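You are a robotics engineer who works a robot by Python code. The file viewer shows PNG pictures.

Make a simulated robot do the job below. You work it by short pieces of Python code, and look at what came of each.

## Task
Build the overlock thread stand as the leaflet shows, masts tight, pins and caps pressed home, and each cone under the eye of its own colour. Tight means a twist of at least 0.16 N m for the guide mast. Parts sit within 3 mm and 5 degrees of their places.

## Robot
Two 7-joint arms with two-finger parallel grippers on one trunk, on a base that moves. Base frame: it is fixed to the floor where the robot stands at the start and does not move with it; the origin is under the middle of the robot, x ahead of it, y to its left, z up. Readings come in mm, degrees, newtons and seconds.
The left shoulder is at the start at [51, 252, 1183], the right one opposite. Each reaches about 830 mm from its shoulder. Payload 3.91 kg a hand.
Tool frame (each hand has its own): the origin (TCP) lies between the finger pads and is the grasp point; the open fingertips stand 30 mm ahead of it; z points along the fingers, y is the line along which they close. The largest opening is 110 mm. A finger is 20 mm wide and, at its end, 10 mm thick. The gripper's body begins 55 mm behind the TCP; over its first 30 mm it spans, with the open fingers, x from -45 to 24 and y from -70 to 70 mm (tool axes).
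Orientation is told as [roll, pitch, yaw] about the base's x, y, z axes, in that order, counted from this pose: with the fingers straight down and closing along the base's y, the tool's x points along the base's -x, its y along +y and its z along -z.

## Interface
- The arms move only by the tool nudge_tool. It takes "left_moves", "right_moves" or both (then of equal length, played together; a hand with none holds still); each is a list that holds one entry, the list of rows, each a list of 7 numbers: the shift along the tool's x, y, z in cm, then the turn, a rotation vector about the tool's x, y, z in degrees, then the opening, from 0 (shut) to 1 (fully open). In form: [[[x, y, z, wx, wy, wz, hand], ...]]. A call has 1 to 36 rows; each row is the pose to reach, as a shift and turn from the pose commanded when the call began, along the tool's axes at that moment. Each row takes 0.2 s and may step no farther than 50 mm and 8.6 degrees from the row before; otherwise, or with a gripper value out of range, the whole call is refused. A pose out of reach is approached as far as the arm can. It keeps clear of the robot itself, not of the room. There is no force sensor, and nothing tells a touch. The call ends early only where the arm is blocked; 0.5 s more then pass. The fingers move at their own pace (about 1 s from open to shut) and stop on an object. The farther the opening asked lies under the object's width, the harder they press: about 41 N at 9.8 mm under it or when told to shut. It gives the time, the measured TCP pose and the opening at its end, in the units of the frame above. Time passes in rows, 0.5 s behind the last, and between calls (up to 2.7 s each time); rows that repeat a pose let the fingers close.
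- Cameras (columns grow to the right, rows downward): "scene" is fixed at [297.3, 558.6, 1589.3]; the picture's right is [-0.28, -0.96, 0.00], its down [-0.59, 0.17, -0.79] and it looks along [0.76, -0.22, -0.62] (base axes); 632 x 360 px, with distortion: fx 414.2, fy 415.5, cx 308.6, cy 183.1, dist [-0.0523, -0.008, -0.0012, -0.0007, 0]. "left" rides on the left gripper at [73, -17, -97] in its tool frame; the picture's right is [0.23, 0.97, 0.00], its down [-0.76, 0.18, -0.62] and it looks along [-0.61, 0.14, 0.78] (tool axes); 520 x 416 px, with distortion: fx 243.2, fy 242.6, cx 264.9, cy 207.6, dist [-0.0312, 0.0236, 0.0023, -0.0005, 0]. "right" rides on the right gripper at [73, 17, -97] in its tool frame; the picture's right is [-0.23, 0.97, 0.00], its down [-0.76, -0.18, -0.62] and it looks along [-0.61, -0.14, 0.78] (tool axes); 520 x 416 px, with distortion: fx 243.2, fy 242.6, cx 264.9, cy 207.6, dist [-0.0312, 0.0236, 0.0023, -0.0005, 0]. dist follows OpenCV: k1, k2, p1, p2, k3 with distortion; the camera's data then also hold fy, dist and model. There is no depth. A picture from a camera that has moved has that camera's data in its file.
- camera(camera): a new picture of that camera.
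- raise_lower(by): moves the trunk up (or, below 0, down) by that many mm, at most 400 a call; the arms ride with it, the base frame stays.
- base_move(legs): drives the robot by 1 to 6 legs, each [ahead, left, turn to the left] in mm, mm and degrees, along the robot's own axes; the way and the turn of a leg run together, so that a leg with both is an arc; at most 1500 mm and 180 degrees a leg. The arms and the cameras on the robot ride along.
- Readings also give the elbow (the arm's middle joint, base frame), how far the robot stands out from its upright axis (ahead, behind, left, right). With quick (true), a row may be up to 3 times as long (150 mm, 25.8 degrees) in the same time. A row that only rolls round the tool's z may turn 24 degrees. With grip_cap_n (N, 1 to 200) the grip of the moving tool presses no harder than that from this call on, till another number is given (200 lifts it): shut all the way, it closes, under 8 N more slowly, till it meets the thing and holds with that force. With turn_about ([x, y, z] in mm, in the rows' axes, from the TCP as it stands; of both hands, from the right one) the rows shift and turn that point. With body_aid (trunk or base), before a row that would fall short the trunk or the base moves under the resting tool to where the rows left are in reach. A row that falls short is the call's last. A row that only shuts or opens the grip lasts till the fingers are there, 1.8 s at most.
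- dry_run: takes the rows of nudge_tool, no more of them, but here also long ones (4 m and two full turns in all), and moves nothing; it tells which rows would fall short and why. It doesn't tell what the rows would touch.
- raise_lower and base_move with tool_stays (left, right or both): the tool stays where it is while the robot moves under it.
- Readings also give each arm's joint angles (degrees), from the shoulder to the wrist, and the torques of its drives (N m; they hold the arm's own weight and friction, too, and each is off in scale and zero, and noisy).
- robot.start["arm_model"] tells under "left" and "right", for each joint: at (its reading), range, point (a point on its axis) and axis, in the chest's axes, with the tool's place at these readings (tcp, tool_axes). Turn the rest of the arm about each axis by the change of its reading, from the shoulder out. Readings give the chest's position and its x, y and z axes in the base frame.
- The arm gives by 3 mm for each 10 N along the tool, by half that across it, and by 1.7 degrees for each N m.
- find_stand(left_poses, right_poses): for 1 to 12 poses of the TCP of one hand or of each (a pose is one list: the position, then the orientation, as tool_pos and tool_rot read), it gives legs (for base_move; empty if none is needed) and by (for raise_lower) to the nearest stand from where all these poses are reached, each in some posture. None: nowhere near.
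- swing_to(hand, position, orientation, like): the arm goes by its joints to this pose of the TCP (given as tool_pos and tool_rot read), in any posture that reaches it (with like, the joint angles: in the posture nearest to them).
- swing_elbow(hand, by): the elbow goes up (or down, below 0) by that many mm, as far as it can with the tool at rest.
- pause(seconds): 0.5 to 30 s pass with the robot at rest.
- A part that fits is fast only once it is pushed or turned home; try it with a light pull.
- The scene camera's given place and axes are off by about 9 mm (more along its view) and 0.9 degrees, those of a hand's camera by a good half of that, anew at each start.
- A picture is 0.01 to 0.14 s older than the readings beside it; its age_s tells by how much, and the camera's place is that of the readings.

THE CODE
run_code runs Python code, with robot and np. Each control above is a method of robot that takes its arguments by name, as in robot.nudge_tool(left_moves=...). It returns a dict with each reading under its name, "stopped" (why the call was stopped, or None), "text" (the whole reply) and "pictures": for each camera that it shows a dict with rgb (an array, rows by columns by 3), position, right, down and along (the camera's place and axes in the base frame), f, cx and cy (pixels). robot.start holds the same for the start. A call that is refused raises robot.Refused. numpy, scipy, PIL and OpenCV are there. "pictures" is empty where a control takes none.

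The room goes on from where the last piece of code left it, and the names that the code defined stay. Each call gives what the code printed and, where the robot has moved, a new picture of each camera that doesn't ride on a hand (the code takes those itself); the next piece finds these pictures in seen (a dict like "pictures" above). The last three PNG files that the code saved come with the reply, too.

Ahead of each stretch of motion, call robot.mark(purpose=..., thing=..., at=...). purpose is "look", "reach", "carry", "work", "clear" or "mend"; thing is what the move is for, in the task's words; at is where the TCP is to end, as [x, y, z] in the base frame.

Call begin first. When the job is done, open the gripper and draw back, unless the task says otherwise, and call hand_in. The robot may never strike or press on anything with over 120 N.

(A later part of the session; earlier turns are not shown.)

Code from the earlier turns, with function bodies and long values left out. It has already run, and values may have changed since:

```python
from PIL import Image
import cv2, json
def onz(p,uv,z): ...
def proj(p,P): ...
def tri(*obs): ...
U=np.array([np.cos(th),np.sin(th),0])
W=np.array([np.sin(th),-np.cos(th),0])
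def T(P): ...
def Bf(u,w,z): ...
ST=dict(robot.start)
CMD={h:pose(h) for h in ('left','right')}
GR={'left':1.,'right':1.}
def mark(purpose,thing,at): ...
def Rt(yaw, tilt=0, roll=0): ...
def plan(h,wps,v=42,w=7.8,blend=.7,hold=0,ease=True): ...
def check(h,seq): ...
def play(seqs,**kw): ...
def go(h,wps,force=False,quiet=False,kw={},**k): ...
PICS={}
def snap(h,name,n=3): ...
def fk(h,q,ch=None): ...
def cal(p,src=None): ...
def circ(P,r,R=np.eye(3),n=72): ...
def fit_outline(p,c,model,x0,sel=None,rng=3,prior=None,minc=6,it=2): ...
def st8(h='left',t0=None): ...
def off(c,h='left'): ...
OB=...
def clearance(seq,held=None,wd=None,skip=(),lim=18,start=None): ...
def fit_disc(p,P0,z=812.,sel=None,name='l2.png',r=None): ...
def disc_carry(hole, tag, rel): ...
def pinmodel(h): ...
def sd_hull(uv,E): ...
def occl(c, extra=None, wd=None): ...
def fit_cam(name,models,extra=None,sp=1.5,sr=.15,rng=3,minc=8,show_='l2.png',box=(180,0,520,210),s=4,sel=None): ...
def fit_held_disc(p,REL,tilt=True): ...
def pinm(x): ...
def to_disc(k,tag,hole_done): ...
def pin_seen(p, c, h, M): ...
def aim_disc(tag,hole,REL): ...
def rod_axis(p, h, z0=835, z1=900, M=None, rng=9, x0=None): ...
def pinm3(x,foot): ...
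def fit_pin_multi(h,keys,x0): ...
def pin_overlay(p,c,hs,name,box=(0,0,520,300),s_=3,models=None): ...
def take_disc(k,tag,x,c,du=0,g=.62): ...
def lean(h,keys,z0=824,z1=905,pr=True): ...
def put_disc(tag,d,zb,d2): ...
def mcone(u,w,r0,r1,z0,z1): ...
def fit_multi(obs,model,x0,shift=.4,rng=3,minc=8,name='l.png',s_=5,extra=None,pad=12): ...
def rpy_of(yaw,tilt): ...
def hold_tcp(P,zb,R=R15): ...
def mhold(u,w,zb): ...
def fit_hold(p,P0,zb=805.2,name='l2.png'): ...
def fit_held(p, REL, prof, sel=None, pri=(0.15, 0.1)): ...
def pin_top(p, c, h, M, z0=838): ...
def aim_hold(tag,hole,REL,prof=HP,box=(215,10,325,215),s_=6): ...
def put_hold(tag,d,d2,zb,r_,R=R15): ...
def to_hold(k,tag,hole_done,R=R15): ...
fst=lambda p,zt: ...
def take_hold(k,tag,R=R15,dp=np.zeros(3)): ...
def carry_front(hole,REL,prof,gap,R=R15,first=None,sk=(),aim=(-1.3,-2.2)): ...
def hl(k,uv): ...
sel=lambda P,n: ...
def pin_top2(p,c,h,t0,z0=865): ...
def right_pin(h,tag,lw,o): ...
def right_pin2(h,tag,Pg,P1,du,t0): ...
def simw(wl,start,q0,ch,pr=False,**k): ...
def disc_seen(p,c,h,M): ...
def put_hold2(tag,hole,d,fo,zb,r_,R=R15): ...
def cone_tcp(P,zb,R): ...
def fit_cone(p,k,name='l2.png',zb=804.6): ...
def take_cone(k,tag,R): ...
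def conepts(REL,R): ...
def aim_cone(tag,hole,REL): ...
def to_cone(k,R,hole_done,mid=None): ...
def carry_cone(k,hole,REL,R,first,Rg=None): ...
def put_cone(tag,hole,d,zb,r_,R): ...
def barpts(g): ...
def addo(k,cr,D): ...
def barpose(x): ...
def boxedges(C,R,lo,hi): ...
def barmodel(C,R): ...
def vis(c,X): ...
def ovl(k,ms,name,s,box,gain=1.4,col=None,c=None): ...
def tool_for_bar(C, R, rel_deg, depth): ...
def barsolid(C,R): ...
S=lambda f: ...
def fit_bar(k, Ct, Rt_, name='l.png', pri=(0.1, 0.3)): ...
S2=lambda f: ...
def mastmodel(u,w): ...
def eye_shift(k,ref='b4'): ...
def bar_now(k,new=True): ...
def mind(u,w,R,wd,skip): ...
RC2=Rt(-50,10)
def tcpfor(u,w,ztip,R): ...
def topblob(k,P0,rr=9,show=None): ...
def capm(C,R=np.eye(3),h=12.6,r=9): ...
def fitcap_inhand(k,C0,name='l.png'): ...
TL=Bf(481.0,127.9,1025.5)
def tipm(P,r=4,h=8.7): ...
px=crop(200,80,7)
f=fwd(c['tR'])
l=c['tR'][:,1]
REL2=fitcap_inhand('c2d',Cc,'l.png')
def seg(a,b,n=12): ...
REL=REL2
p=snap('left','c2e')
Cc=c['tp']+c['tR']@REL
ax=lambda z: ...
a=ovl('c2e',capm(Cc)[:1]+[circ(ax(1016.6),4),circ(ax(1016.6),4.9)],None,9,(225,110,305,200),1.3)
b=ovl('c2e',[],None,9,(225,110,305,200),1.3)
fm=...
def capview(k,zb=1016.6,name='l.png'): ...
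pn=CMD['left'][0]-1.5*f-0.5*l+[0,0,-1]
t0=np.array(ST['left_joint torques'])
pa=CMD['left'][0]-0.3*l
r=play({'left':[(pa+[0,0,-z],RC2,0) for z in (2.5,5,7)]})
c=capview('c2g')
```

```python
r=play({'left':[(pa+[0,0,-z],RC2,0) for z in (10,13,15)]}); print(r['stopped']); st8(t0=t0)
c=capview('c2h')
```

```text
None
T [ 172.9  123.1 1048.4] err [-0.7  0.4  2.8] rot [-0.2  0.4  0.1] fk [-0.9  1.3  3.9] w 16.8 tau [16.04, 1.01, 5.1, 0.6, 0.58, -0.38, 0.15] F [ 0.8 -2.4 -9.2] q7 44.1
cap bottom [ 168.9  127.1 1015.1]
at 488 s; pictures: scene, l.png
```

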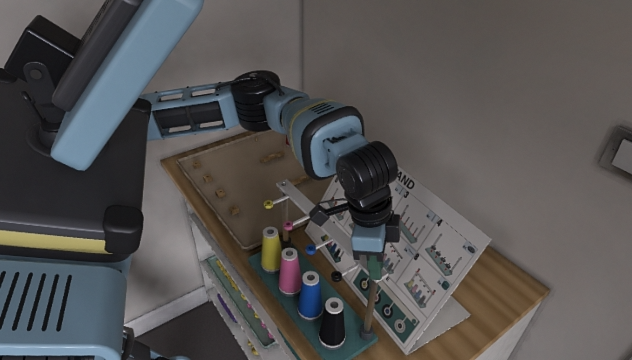

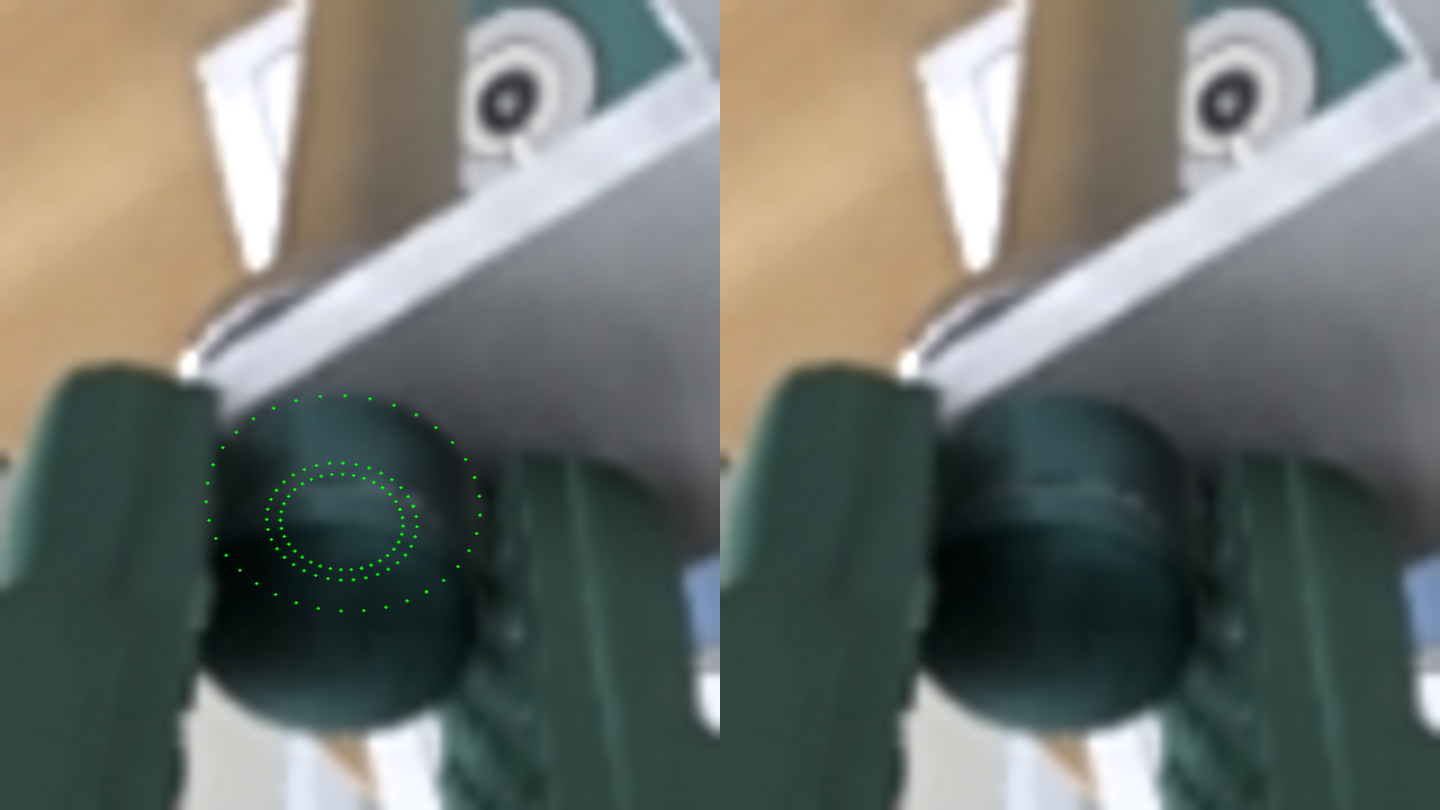

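```python
r=play({'left':[(pa+[0,0,-z],RC2,0) for z in (18,21,21.5)]}); print(r['stopped']); st8(t0=t0)
c=capview('c2i')
def flow(k1,k2,box):
    g=lambda k:cv2.resize(PICS[k]['rgb'][box[1]:box[3],box[0]:box[2]].mean(2).astype(np.float32),None,fx=2,fy=2,interpolation=cv2.INTER_CUBIC)
    M=np.eye(2,3,dtype=np.float32); cc,M=cv2.findTransformECC(g(k1),g(k2),M,cv2.MOTION_TRANSLATION); return (M[:,2]/2).round(2),round(cc,3)
def edgerow(k,col,r0,r1):
    v=PICS[k]['rgb'][r0:r1,col-1:col+2].mean((1,2)); d=-np.diff(v); i=d.argmax(); w_=np.maximum(d[max(i-2,0):i+3],0); return round(r0+.5+(np.arange(max(i-2,0),i+3)[:len(w_)]@w_)/w_.sum(),2)
for k in ['c2e','c2f','c2g','c2h','c2i']: print(k,[edgerow(k,cl,112,150) for cl in (270,280,290)], T(fk('left',np.array(PICS[k]['q']))[0]).round(1))
```

```text
None
T [ 172.9  123.  1048.3] err [-0.6  0.3  9.2] rot [-0.5  0.7  0. ] fk [-0.2  1.2 10.4] w 16.8 tau [8.47, 0.09, 1.39, 1.34, 1.2, -0.51, 0.13] F [ -0.4  -3.6 -23.8] q7 44.2
cap bottom [ 168.6  126.9 1015.4]
c2e [np.float64(147.46), np.float64(113.06), np.float64(117.11)] [ 173.6  124.5 1063.7]
c2f [np.float64(132.41), np.float64(114.24), np.float64(119.63)] [ 174.6  123.6 1062.2]
c2g [np.float64(139.01), np.float64(116.36), np.float64(126.61)] [ 173.7  122.9 1055.8]
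c2h [np.float64(143.62), np.float64(117.78), np.float64(131.76)] [ 173.8  123.5 1050.9]
c2i [np.float64(143.81), np.float64(116.97), np.float64(131.84)] [ 173.4  124.  1049.5]
at 489 s; pictures: scene, l.png
```

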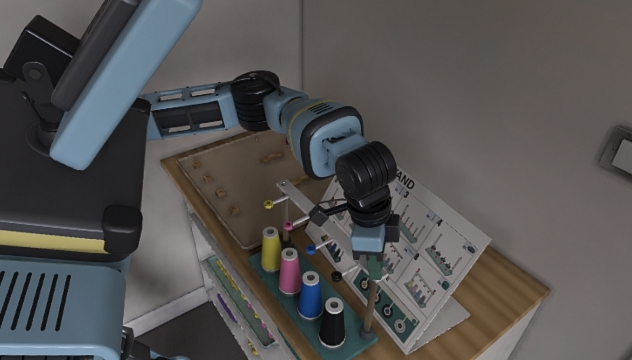

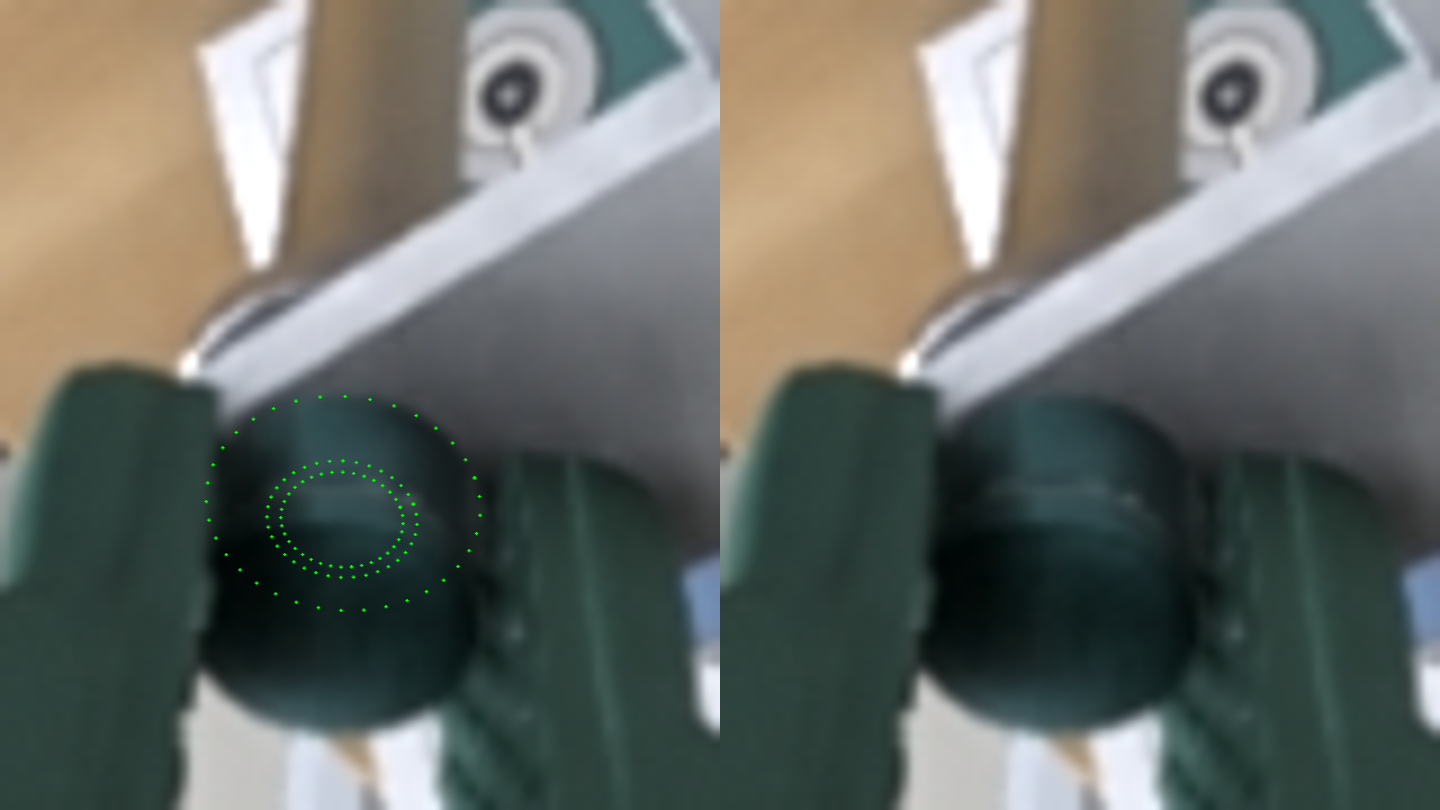

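```python
def edge_off(k,zrel,cols=(268,272,276,280,284,288,292)):
    # distance of the bar's near top edge from the cap's axis, if the bar's top lies zrel under the cap's bottom
    p=PICS[k]; c=cal(p); Cc=c['tp']+c['tR']@REL; out=[]
    for cl in cols:
        v=p['rgb'][100:160,cl].mean(1); P=Bf(T(Cc)[0]+np.linspace(0,40,200),0,0) if False else None
        L=proj(c,np.array([Cc+a*U-11*W-[0,0,zrel] for a in np.linspace(-5,45,50)])); r0=np.interp(cl,L[:,0],L[:,1]); a=int(r0-4); v=p['rgb'][a:a+9,cl].mean(1); d=-np.diff(v); i=d.argmax(); j=np.arange(max(i-1,0),min(i+2,len(d))); rr=a+.5+(j@d[j])/d[j].sum()
        out.append((onz(c,(cl,rr),Cc[2]-zrel)-Cc)@W)
    return np.round(np.median(out),2)
c_=cal(PICS['c2d']); Cc=c_['tp']+c_['tR']@REL
for zb in (1015.6,1016.6): 
    tipQ=onz(c_,px(456,463),zb+8.9); print('c2d edge-tip',zb,edge_off('c2d',Cc[2]-zb,cols=(276,280,284,288,292))-(tipQ-Cc)@W)
print([(z,edge_off('c2i',z)) for z in (-1,0,1,2,3)])
r=play({'left':[(pa+[0,0,-z],RC2,0) for z in (15,11,9.7)]}); print(r['stopped']); st8(t0=t0)
c=capview('c2j')
for k in ['c2h','c2i','c2j']: print(k,[edgerow(k,cl,125,150) for cl in (270,280,290)], T(fk('left',np.array(PICS[k]['q']))[0]).round(1))
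```

```text
c2d edge-tip 1015.6 -9.851275066605917
c2d edge-tip 1016.6 -9.742002284455422
[(-1, np.float64(-10.43)), (0, np.float64(-9.91)), (1, np.float64(-9.62)), (2, np.float64(-9.47)), (3, np.float64(-10.92))]
None
T [ 171.5  125.6 1049. ] err [-2.   2.9 -1.9] rot [-0.1  0.3  0.1] fk [-1.8  3.  -2.4] w 16.8 tau [20.48, 0.26, 8.51, 0.44, 0.6, -0.15, 0.12] F [ 0.8 -3.9  0.6] q7 44.0
cap bottom [ 167.5  129.2 1015.9]
c2h [np.float64(143.62), np.float64(137.56), np.float64(131.76)] [ 172.1  125.8 1047.7]
c2i [np.float64(143.81), np.float64(137.86), np.float64(131.84)] [ 171.6  126.3 1046.3]
c2j [np.float64(142.31), np.float64(136.25), np.float64(130.19)] [ 171.8  125.7 1048.6]
at 489 s; pictures: scene, l.png
```

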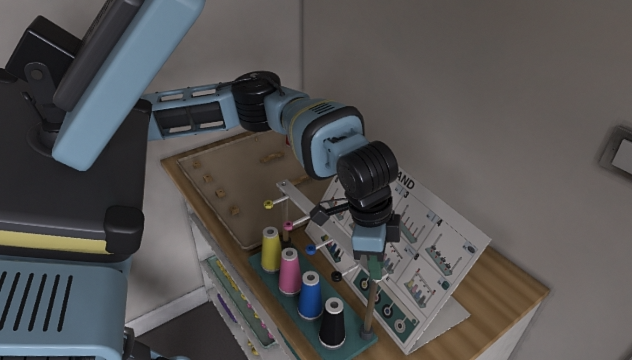

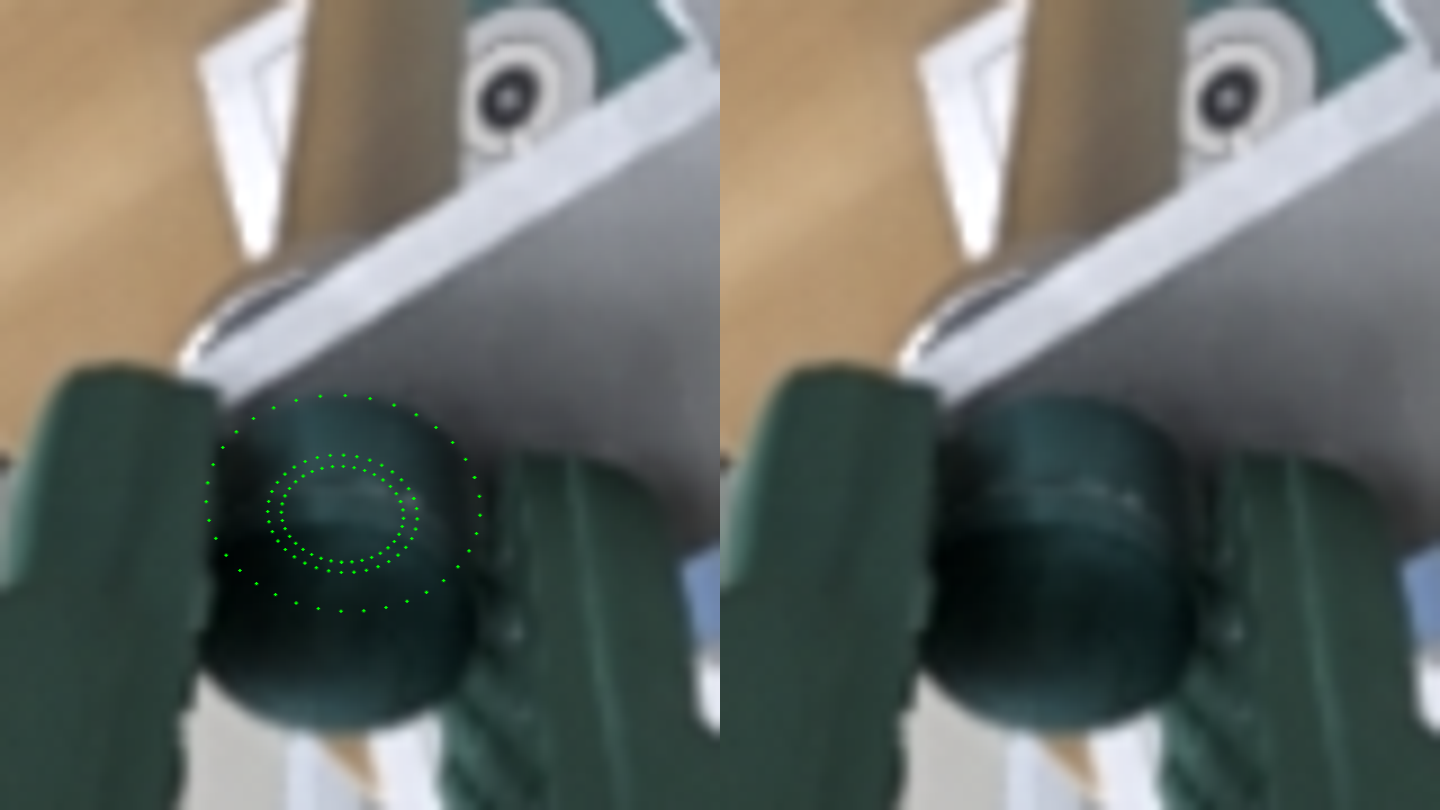

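```python
r=play({'left':[(pa+[0,0,-8.0],RC2,0)]}); print(r['stopped']); st8(t0=t0)
c=capview('c2k')
for k in ['c2f','c2g','c2h','c2i','c2j','c2k']: print(k,[edgerow(k,cl,122,150) for cl in (270,280)], T(PICS[k]['tcp'][0]).round(1),T(PICS[k]['cmd'][0]).round(1), flow('c2h',k,(20,10,200,110)))
```

```text
None
T [ 171.6  125.7 1049.1] err [-1.9  2.9 -3.5] rot [0.1 0.3 0. ] fk [-2.   2.9 -3.6] w 16.8 tau [23.66, 0.78, 9.77, -0.01, 0.32, -0.31, 0.1] F [ 2.3 -3.2  6.7] q7 43.9
cap bottom [ 167.7  129.2 1016. ]
c2f [np.float64(132.41), np.float64(126.07)] [ 173.6  124.3 1060.1] [ 173.7  122.9 1060.6] (array([ 4.2, -1.2], dtype=float32), 0.989)
c2g [np.float64(139.01), np.float64(132.94)] [ 172.7  124.5 1053.6] [ 173.5  122.7 1053.6] (array([ 1.9, -0.5], dtype=float32), 0.999)
c2h [np.float64(143.62), np.float64(137.56)] [ 172.9  123.1 1048.4] [ 173.5  122.7 1045.6] (array([-0., -0.], dtype=float32), 1.0)
c2i [np.float64(143.81), np.float64(137.86)] [ 172.9  123.  1048.3] [ 173.5  122.7 1039.1] (array([-0.2, -1.4], dtype=float32), 0.992)
c2j [np.float64(142.31), np.float64(136.25)] [ 171.5  125.6 1049. ] [ 173.5  122.7 1050.9] (array([ 0.1, -0.3], dtype=float32), 0.999)
c2k [np.float64(142.34), np.float64(136.24)] [ 171.6  125.7 1049.1] [ 173.5  122.7 1052.6] (array([0.5, 0.2], dtype=float32), 0.995)
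at 490 s; pictures: scene, l.png
```

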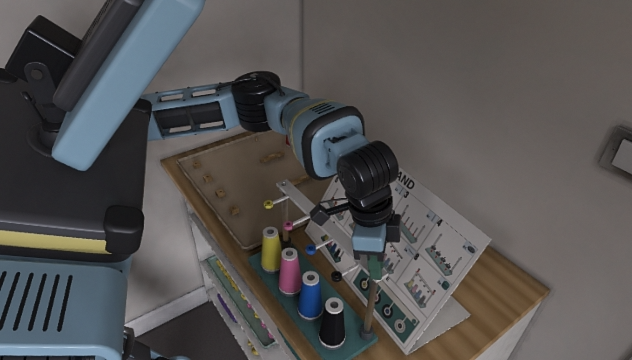

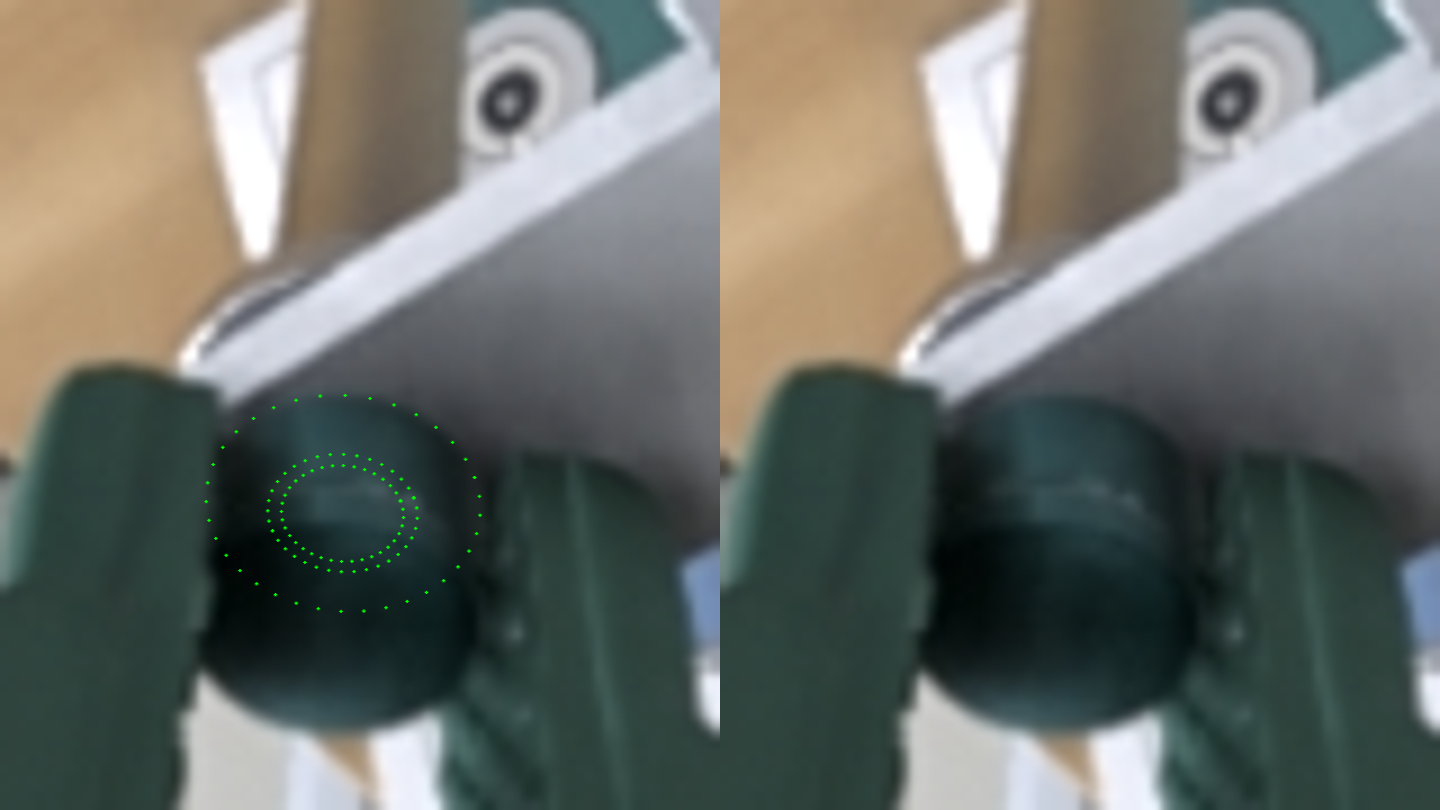

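```python
sh=[];obs=[]
for k in ['k4d','k4a','b1','b2','b4','l10','l11']:
    try:
        c_,uv,C,r_=topblob(k,Bf(565.5,362,817),show=sh); obs.append((c_,uv)); print(k,C.round(1),round(r_,2))
    except Exception as e: print(k,e)
X,rs=tri(*obs); print(T(X),rs); Image.fromarray(np.concatenate(sh,1)).save('l.png')
C1=T(X); OB['cap1']=(C1[0],C1[1],9,9,803,817); OB['capR']=(168.6,127.8,9,9,1016,1030)
for yaw in range(-28,5,4):
    print(yaw,[(t,mind(C1[0],C1[1],Rt(yaw,t),33,('cap1',))[:2]) for t in (12,15,18)])
print(T(np.array(seen['scene']['position'])))
```

```text
k4d [565.9 363.  817. ] 8.62
k4a [566.9 361.2 817. ] 8.26
b1 [564.7 362.  817. ] 9.05
b2 [565.4 361.5 817. ] 9.03
b4 [565.7 360.4 817. ] 8.92
l10 [565.4 361.2 817. ] 8.46
l11 [565.9 360.8 817. ] 8.44
[566.  360.8 817.6] [0.8, 1.0, 0.4, 0.2, 0.7, 0.7, 0.2]
-28 [(12, [(5.3, 'body', 'green'), (15.7, 'fing', 'green')]), (15, [(10.3, 'body', 'green'), (15.9, 'fing', 'green')]), (18, [(15.3, 'body', 'green'), (16.1, 'fing', 'green')])]
-24 [(12, [(8.2, 'body', 'green'), (17.3, 'fing', 'green')]), (15, [(13.2, 'body', 'green'), (17.4, 'fing', 'green')]), (18, [(17.4, 'fing', 'peg'), (17.6, 'fing', 'green')])]
-20 [(12, [(10.6, 'body', 'green'), (18.9, 'fing', 'green')]), (15, [(15.6, 'body', 'green'), (19.1, 'body', 'leaflet')]), (18, [(18.5, 'body', 'leaflet'), (18.7, 'fing', 'peg')])]
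-16 [(12, [(12.9, 'body', 'green'), (20.7, 'fing', 'green')]), (15, [(17.9, 'body', 'green'), (18.5, 'body', 'leaflet')]), (18, [(16.6, 'body', 'leaflet'), (20.0, 'fing', 'peg')])]
-12 [(12, [(14.9, 'body', 'green'), (22.5, 'fing', 'green')]), (15, [(19.9, 'body', 'green'), (20.1, 'body', 'leaflet')]), (18, [(17.3, 'body', 'leaflet'), (21.4, 'fing', 'peg')])]
-8 [(12, [(16.5, 'body', 'green'), (24.2, 'fing', 'green')]), (15, [(21.5, 'body', 'green'), (23.3, 'body', 'leaflet')]), (18, [(20.2, 'body', 'leaflet'), (22.9, 'fing', 'peg')])]
-4 [(12, [(17.9, 'body', 'green'), (22.1, 'body', 'leaflet')]), (15, [(22.1, 'body', 'leaflet'), (22.9, 'body', 'green')]), (18, [(21.9, 'body', 'leaflet'), (22.8, 'fing', 'peg')])]
0 [(12, [(19.0, 'body', 'green'), (19.4, 'body', 'leaflet')]), (15, [(18.7, 'body', 'leaflet'), (21.4, 'cam', 'leaflet')]), (18, [(18.2, 'body', 'leaflet'), (21.2, 'cam', 'leaflet')])]
4 [(12, [(14.6, 'cam', 'leaflet'), (16.7, 'body', 'leaflet')]), (15, [(14.0, 'cam', 'leaflet'), (15.7, 'body', 'leaflet')]), (18, [(13.5, 'cam', 'leaflet'), (14.6, 'body', 'leaflet')])]
[-150.1 -244.9 1589.3]
at 490 s; pictures: l.png
```

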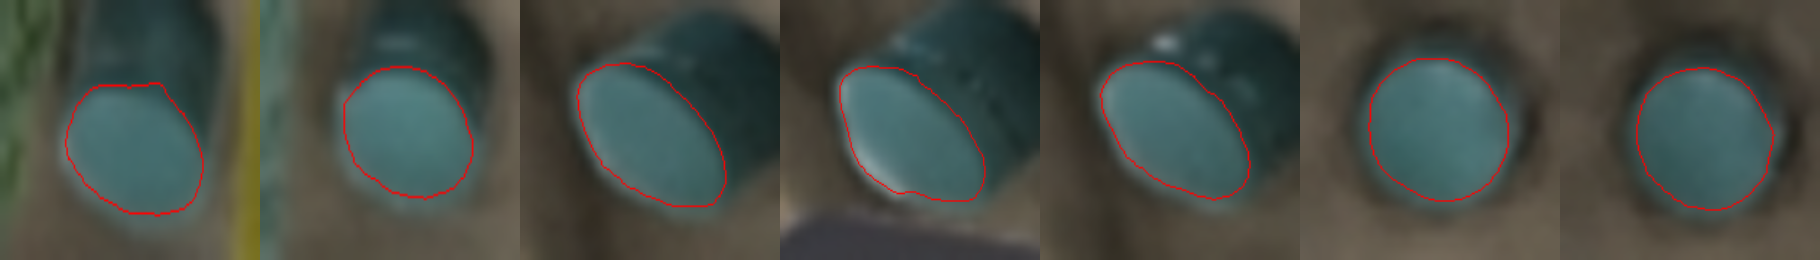

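```python
RC1=Rt(-8,13); C1=np.array([565.8,361.3]); 
HOV1=tcpfor(C1[0]+4,C1[1],843,RC1); G1=tcpfor(*C1,808.8,RC1)
pz=pa+[0,0,-12]
wl=[(pz+[0,0,42],RC2,.33,22),(Bf(300,130,1108),Rt(-42,10),.33),(Bf(490,150,1105),Rt(-22,12),.33),(Bf(605,235,1055),Rt(-10,13),.33),(HOV1+[0,0,75]+38*U-12*W,RC1,.33),(HOV1+[0,0,25]+16*U,RC1,.33,30),(HOV1,RC1,.33,25)]
sg=GR['left']; GR['left']=.33
seq,o=simw(wl,(pz,RC2),np.array(ST['left_joint angles']),None); GR['left']=sg
print(len(seq)); clearance(seq,start=(pz,RC2,.33),lim=30)
clearance([(G1,RC1,.3)],start=(HOV1,RC1,.33),lim=30)
for s in seq[-8:]: print(T(s[0]).round(),end=' ')
```

```text
e 0.0 mast 205 elbow u 878 qmin [103.  -3. -97.  71.  77. -93.  44.] qmax [126.  65. -86. 121.  95. -66.  68.]
21
near: {'fing-bar': (3.1, 0), 'fing-capR': (8.5, 0), 'body-leaflet': (10.0, 20), 'fing-colR': (13.5, 0), 'fing-tipR': (13.5, 0), 'fing-eyes': (14.7, 0), 'fing-mastR': (20.0, 0), 'fing-cap1': (25.2, 20), 'fing-green': (27.7, 20)}
near: {'fing-cap1': (7.0, 0), 'body-leaflet': (13.8, 0), 'body-green': (17.7, 0), 'fing-green': (23.8, 0), 'fing-peg': (25.2, 0)}
[ 600.  243. 1045.] [ 606.  272. 1018.] [607. 301. 989.] [607. 328. 960.] [601. 344. 932.] [590. 352. 906.] [577. 354. 883.] [571. 355. 872.]
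at 490 s; pictures: none, as the robot has not moved
```

```python
RC1=Rt(-7,12.5)
HOV1=tcpfor(C1[0]+14,C1[1],843,RC1); G1=tcpfor(*C1,808.8,RC1)
wl=[(pz+[0,0,42],RC2,.33,22),(Bf(300,130,1108),Rt(-42,10),.33),(Bf(490,150,1105),Rt(-22,12),.33),(Bf(605,235,1055),Rt(-10,13),.33),(HOV1+[0,0,75]+30*U-12*W,RC1,.33),(HOV1+[0,0,25]+12*U,RC1,.33,30),(HOV1,RC1,.33,25)]
sg=GR['left']; GR['left']=.33
seq,o=simw(wl,(pz,RC2),np.array(ST['left_joint angles']),None); GR['left']=sg
clearance(seq,start=(pz,RC2,.33),lim=30)
clearance([(G1+[0,0,16]+2*U,RC1,.33),(G1,RC1,.3)],start=(HOV1,RC1,.33),lim=30)
mark('work','cap',pa+[0,0,-12])
r=play({'left':[(pa+[0,0,-z],RC2,0) for z in (13,17,17.2)]}); print(r['stopped']); st8(t0=t0)
c=capview('c2l'); print([edgerow('c2l',cl,122,150) for cl in (270,280)])
```

```text
e 0.0 mast 206 elbow u 879 qmin [103.  -3. -97.  71.  77. -93.  44.] qmax [126.  65. -86. 121.  95. -66.  68.]
near: {'fing-bar': (3.0, 0), 'fing-capR': (8.5, 0), 'fing-colR': (13.5, 0), 'fing-tipR': (13.5, 0), 'fing-eyes': (14.7, 0), 'body-leaflet': (17.1, 20), 'fing-mastR': (20.0, 0), 'fing-cap1': (24.0, 20)}
near: {'fing-cap1': (7.4, 1), 'body-leaflet': (16.4, 0), 'body-green': (17.3, 1), 'fing-green': (24.1, 1), 'fing-peg': (25.8, 1)}
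None
T [ 171.7  125.4 1049. ] err [-1.9  2.7  5.6] rot [-0.5  0.4  0.1] fk [-0.9  2.4  5.4] w 16.8 tau [14.0, -0.24, 4.55, 1.7, 1.33, -0.22, 0.14] F [ -0.   -5.6 -12.6] q7 44.2
cap bottom [ 167.9  129.  1016. ]
[np.float64(142.44), np.float64(136.45)]
at 491 s; pictures: scene, l.png
```

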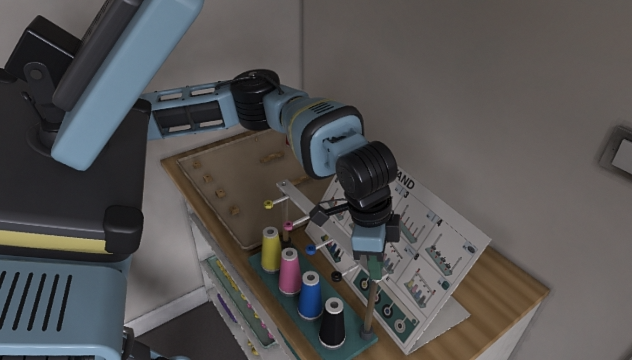

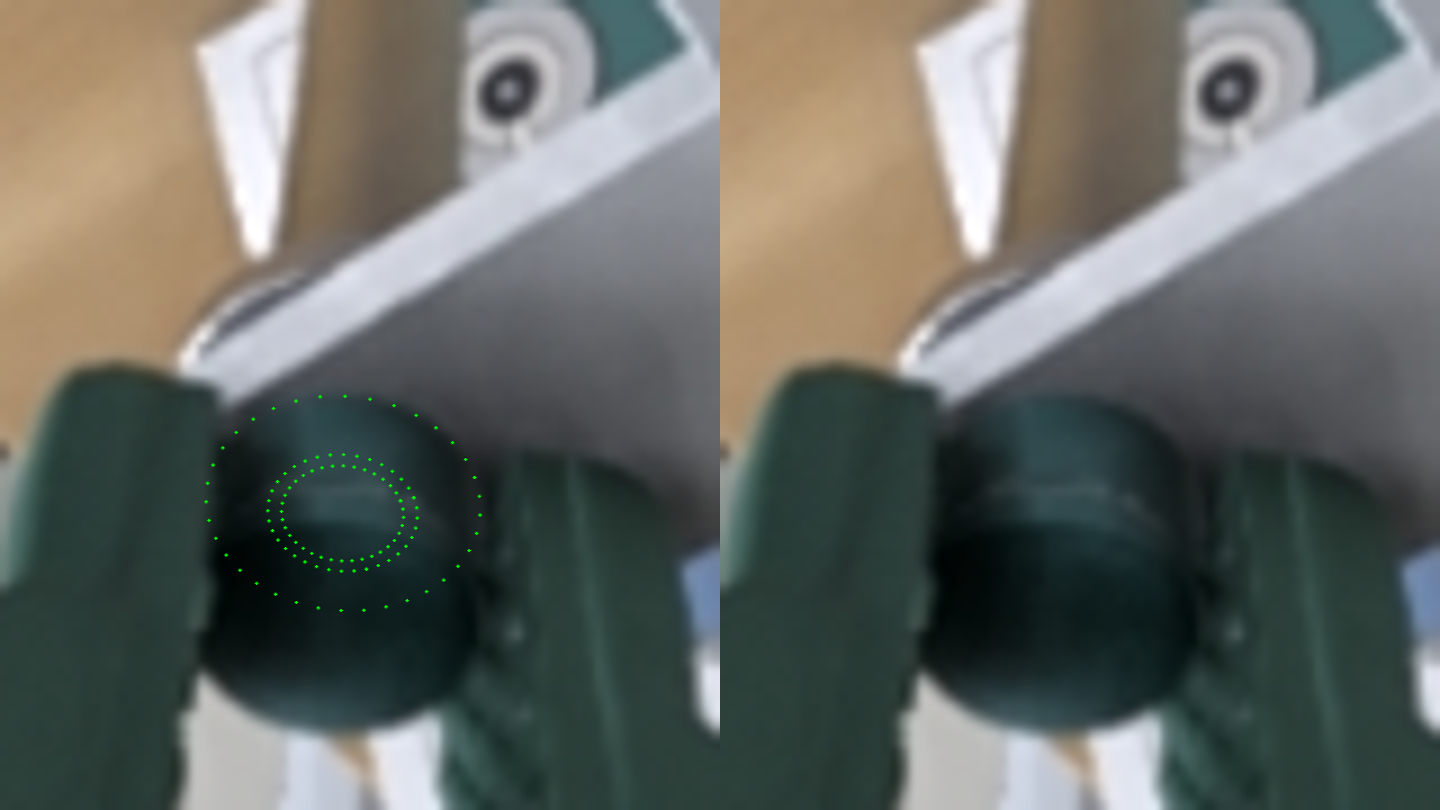

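```python
pz=pa+[0,0,-11.7]-1*U+1.2*W
mark('clear','cap',pz+[0,0,42])
r=play({'left':[(pz,RC2,0),(pz,RC2,.33)]}); print(r['stopped']); st8(t0=t0)
p=snap('left','c2m'); ovl('c2m',[],'l2.png',7,(200,90,330,210),1.5)
wl[0]=(pz+[0,0,42],RC2,.33,22)
mark('reach','cap',HOV1)
r=go('left',wl,quiet=True); print(r['stopped']); st8()
p=snap('left','c1a'); c=cal(p); s=snap('scene','sc1a')
ovl('c1a',capm(Bf(*C1,804.5)),'l.png',2,(0,0,520,300),1.8)
ovl('sc1a',capm(Bf(168.6,127.8,1016.6)),'s.png',6,(250,160,410,300),1.3)
```

```text
None
T [ 170.7  123.2 1049.5] err [-1.8 -0.8  0.6] rot [ 0.  -0.1  0.1] fk [-0.8  0.5 -0.5] w 35.9 tau [20.63, 1.97, 7.79, -0.82, 0.0, -0.02, 0.06] F [-0.1 -0.4 -0.3] q7 43.9
None
T [578.  355.4 870.5] err [-2.6  0.5 -1.8] rot [-0.1  0.2  0.2] fk [-2.8  0.7 -1.8] w 35.9 tau [19.44, 1.23, 8.1, 0.27, -0.15, 0.12, 0.09] F  q7 47.2
at 496 s; pictures: scene, l2.png, l.png, s.png
```

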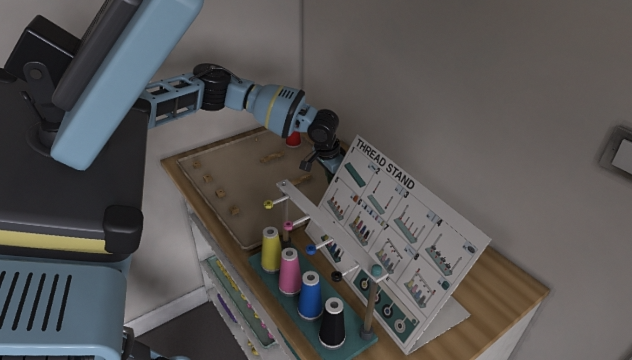

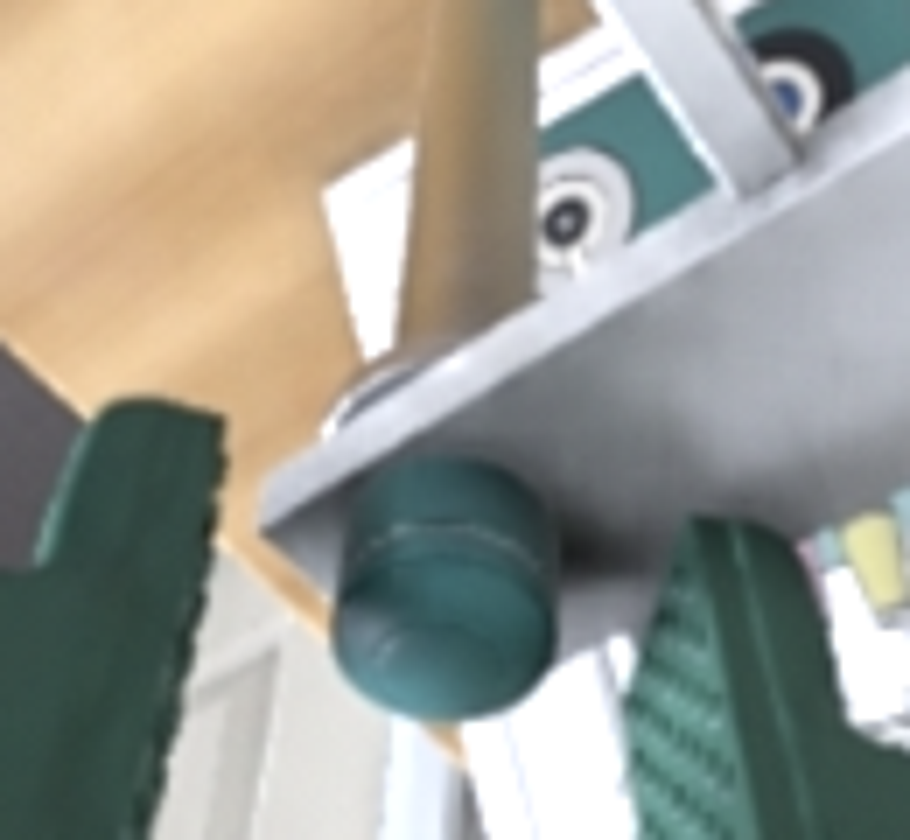

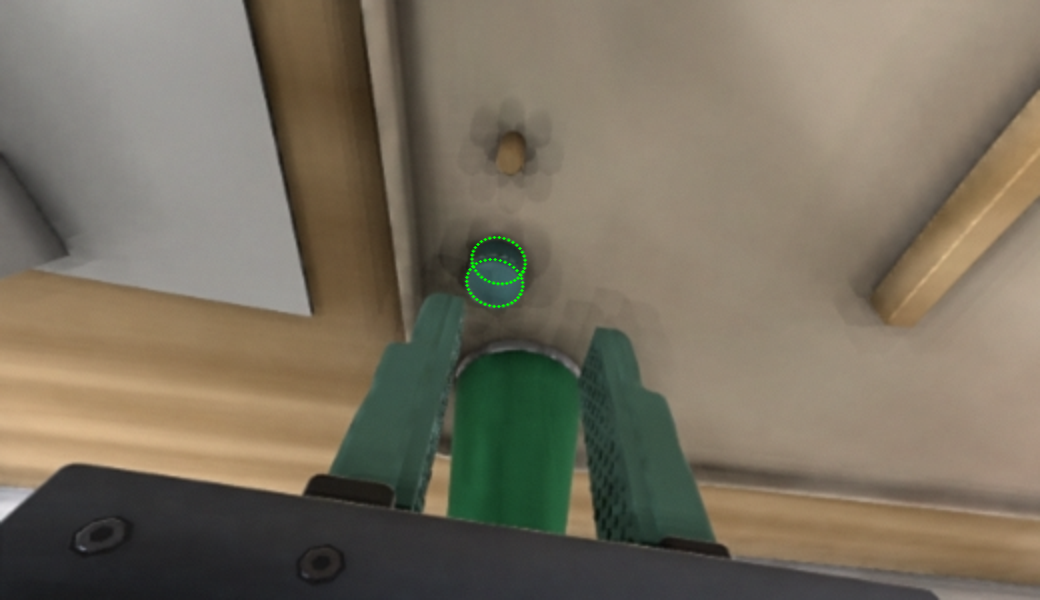

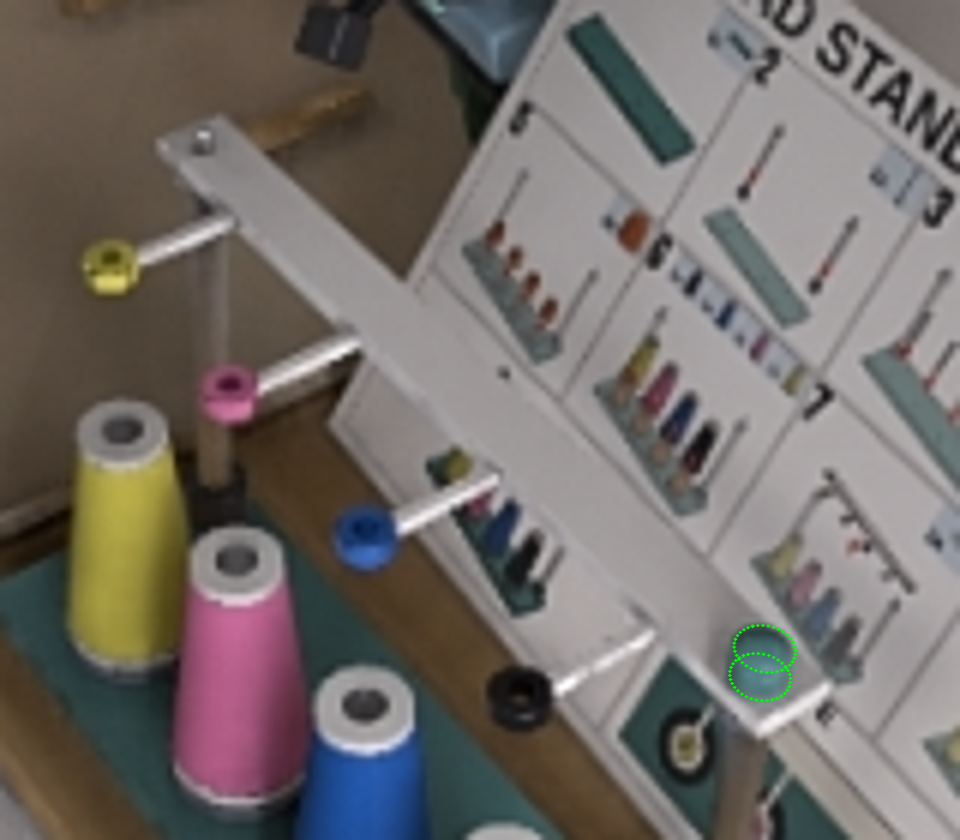

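```python
sh=[]; c_,uv,C,r_=topblob('c1a',Bf(*C1,817),show=sh); print(C,r_,'off',T(off(c)+Bf(0,0,0)))
x,res,E=fit_outline(p,c,lambda x:mcone(x[0],x[1],x[2],x[2],804.5,x[3]),[*C1,9,817],minc=3,it=3,prior=lambda y:np.r_[(y[3]-817)*1.,(y[2]-9)*1.]); print(x,res)
Cm=(x[:2]+C[:2])/2
o_=off(c)*np.array([.6,.6,.5])
G1=tcpfor(*Cm,808.8,RC1)+o_
seq=plan('left',[(G1+[0,0,16]+2*U,RC1,.32,16),(G1,RC1,.30,12)],blend=.4); clearance(seq,lim=22)
mark('reach','cap',G1)
t_free=np.array(ST['left_joint torques'])
r=play({'left':seq}); print(r['stopped']); st8(t0=t_free)
p=snap('left','c1b'); c=cal(p); print('tip',T(c['tp']+30*c['tR'][:,2]))
RELb=fitcap_inhand('c1b',Bf(*Cm,804.5))
```

```text
[566.  361.3 817. ] 8.76609042066483 off [ 2.5 -0.8  1.6]
[565.8 362.3   9.2 816.8] 0.1289149092668861
near: {'fing-cap1': (5.4, 2), 'body-leaflet': (16.6, 0), 'body-green': (17.6, 3)}
None
T [567.8 355.3 838.3] err [-0.3  0.5 -0.6] rot [0.1 0.2 0.2] fk [-1.2  0.2 -2.2] w 33.0 tau [20.25, 2.93, 7.67, 0.82, -0.11, 0.14, 0.12] F [ 0.7 -0.4  1.3] q7 47.7
tip [566.9 361.9 808.7]
cap [566.6 362.8 804.5] [ 0.9  0.9 13.1] 0.23 61 REL [ 0.  -0.1 34.4]
at 497 s; pictures: scene, l.png
```

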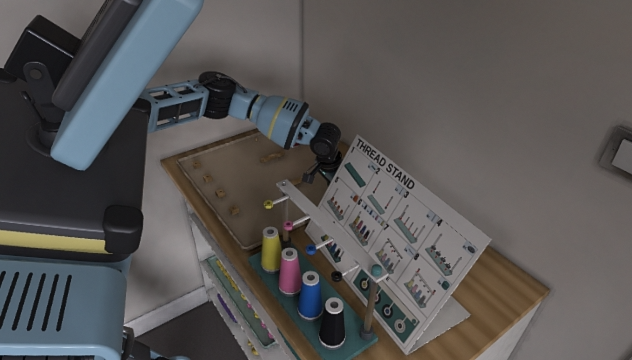

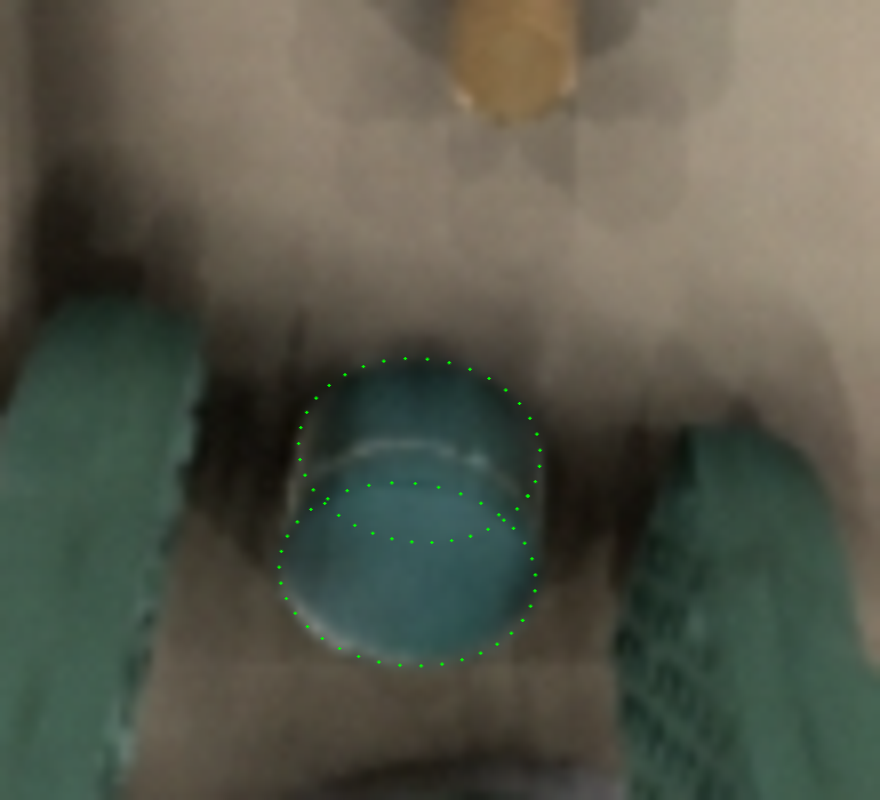

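```python
r=play({'left':[(G1,RC1,0.)]}); print(r['stopped']); st8(t0=t_free)
p=snap('left','c1c'); c=cal(p); print('tip',T(c['tp']+30*c['tR'][:,2]))
REL=fitcap_inhand('c1c',Bf(566.4,362.6,804.5))
OB.pop('cap1',None)
HL=TL+[0,0,19]-RC1@REL
pg=CMD['left'][0]
wl=[(pg+[0,0,18]+2*U,RC1,0,14),(pg+[0,0,55]+28*U,RC1,0,28),(pg+[0,0,110]+45*U-14*W,RC1,0),(Bf(600,240,1045),RC1,0),(HL+[0,0,30]+45*U+20*W,RC1,0),(HL,RC1,0,25)]
seq=plan('left',wl); held=np.concatenate(capm(np.zeros(3)))@RC1+REL
clearance(seq,held=held,wd=18,lim=30); print(len(seq),check('left',seq)); print(T(HL))
```

```text
None
T [567.8 355.2 838.3] err [-0.3  0.4 -0.6] rot [0.  0.3 0.1] fk [-1.   0.3 -2.1] w 16.5 tau [19.72, 1.51, 7.49, 0.44, -0.13, 0.06, 0.1] F [ 0.3 -0.4  0.2] q7 47.7
tip [566.9 361.8 808.8]
cap [567.  362.8 804.5] [ 0.1  0.7 12. ] 0.15 53 REL [ 0.   0.3 34.4]
near: {'body-leaflet': (16.9, 2), 'body-green': (17.8, 0), 'held-tipL': (19.2, 14), 'fing-peg': (22.4, 0), 'fing-tipL': (22.6, 14), 'fing-green': (24.6, 0), 'held-peg': (25.7, 1), 'held-green': (26.7, 0), 'held-bar': (27.5, 14), 'fing-bar': (29.6, 14), 'fing-eyes': (29.8, 14)}
15 every row is in reach
[ 481.6  120.5 1078.1]
at 498 s; pictures: scene, l.png
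```

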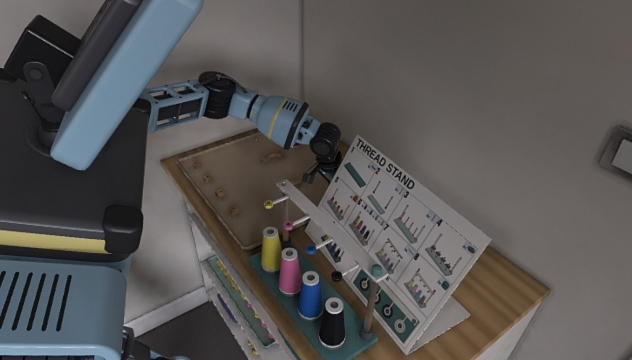

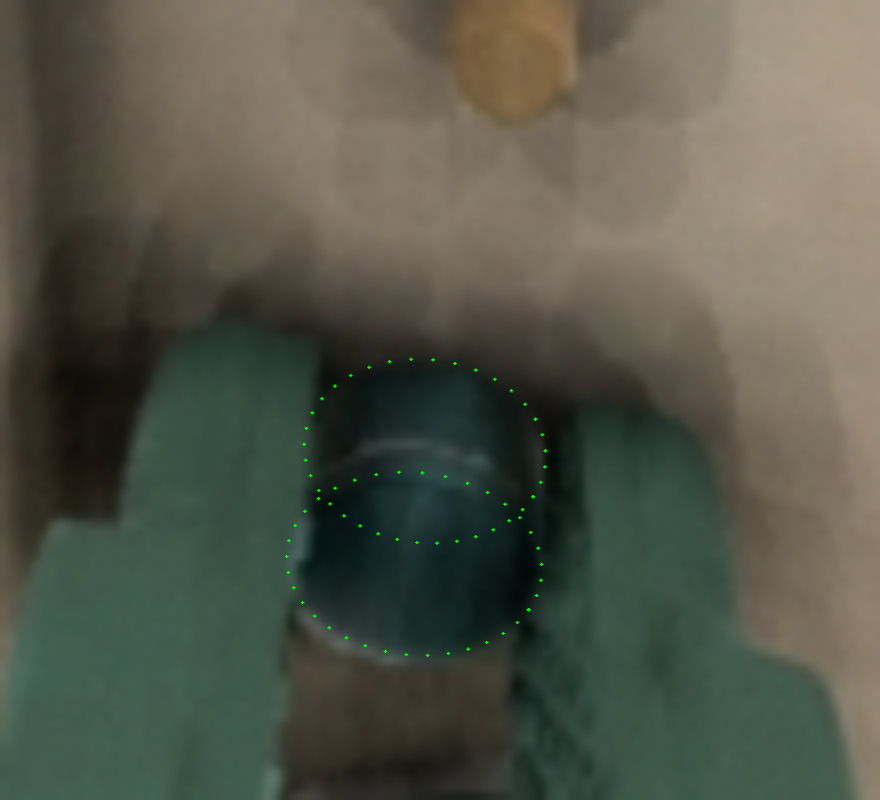

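```python
mark('carry','cap',HL-[0,0,28])
r=play({'left':seq}); print(r['stopped']); st8()
p=snap('left','c1d'); c=cal(p); s=snap('scene','sc1d')
REL=fitcap_inhand('c1d',c['tp']+c['tR']@REL,None); Cc=c['tp']+c['tR']@REL
ax=lambda z:np.array([Cc[0],Cc[1],z])
a=ovl('c1d',capm(Cc)+[circ(ax(1025.3),2.6),circ(ax(1016.6),4.9)],None,9,(225,105,305,200),1.2); b=ovl('c1d',[],None,9,(225,105,305,200),1.2)
Image.fromarray(np.concatenate([a,b],1)).save('l.png')
fm=[seg([x_,-18.4,z0],[x_,-18.4,z1])@c['tR'].T+c['tp'] for x_,z0,z1 in ((10,0,30),(-10,0,30),(0,0,30))]+[seg([-10,-18.4,30],[10,-18.4,30])@c['tR'].T+c['tp']]
a=ovl('sc1d',fm+capm(Cc)+[circ(ax(1025.3),2.6),circ(ax(1016.6),4.9)],None,18,(265,155,305,200),1.5); b=ovl('sc1d',[],None,18,(265,155,305,200),1.5)
Image.fromarray(np.concatenate([a,b],1)).save('s.png')
```

```text
None
T [ 480.7  121.2 1075.2] err [-0.9  0.7 -2.9] rot [0.2 0.  0.1] fk [-1.3  0.6 -1.4] w 16.5 tau [14.84, -0.05, 7.96, -1.01, -0.09, -0.03, 0.08] F  q7 92.0
cap [ 479.9  128.8 1041.9] [ 0.3 -0.1 12.4] 0.12 62 REL [-0.3  0.2 34.5]
at 501 s; pictures: scene, l.png, s.png
```

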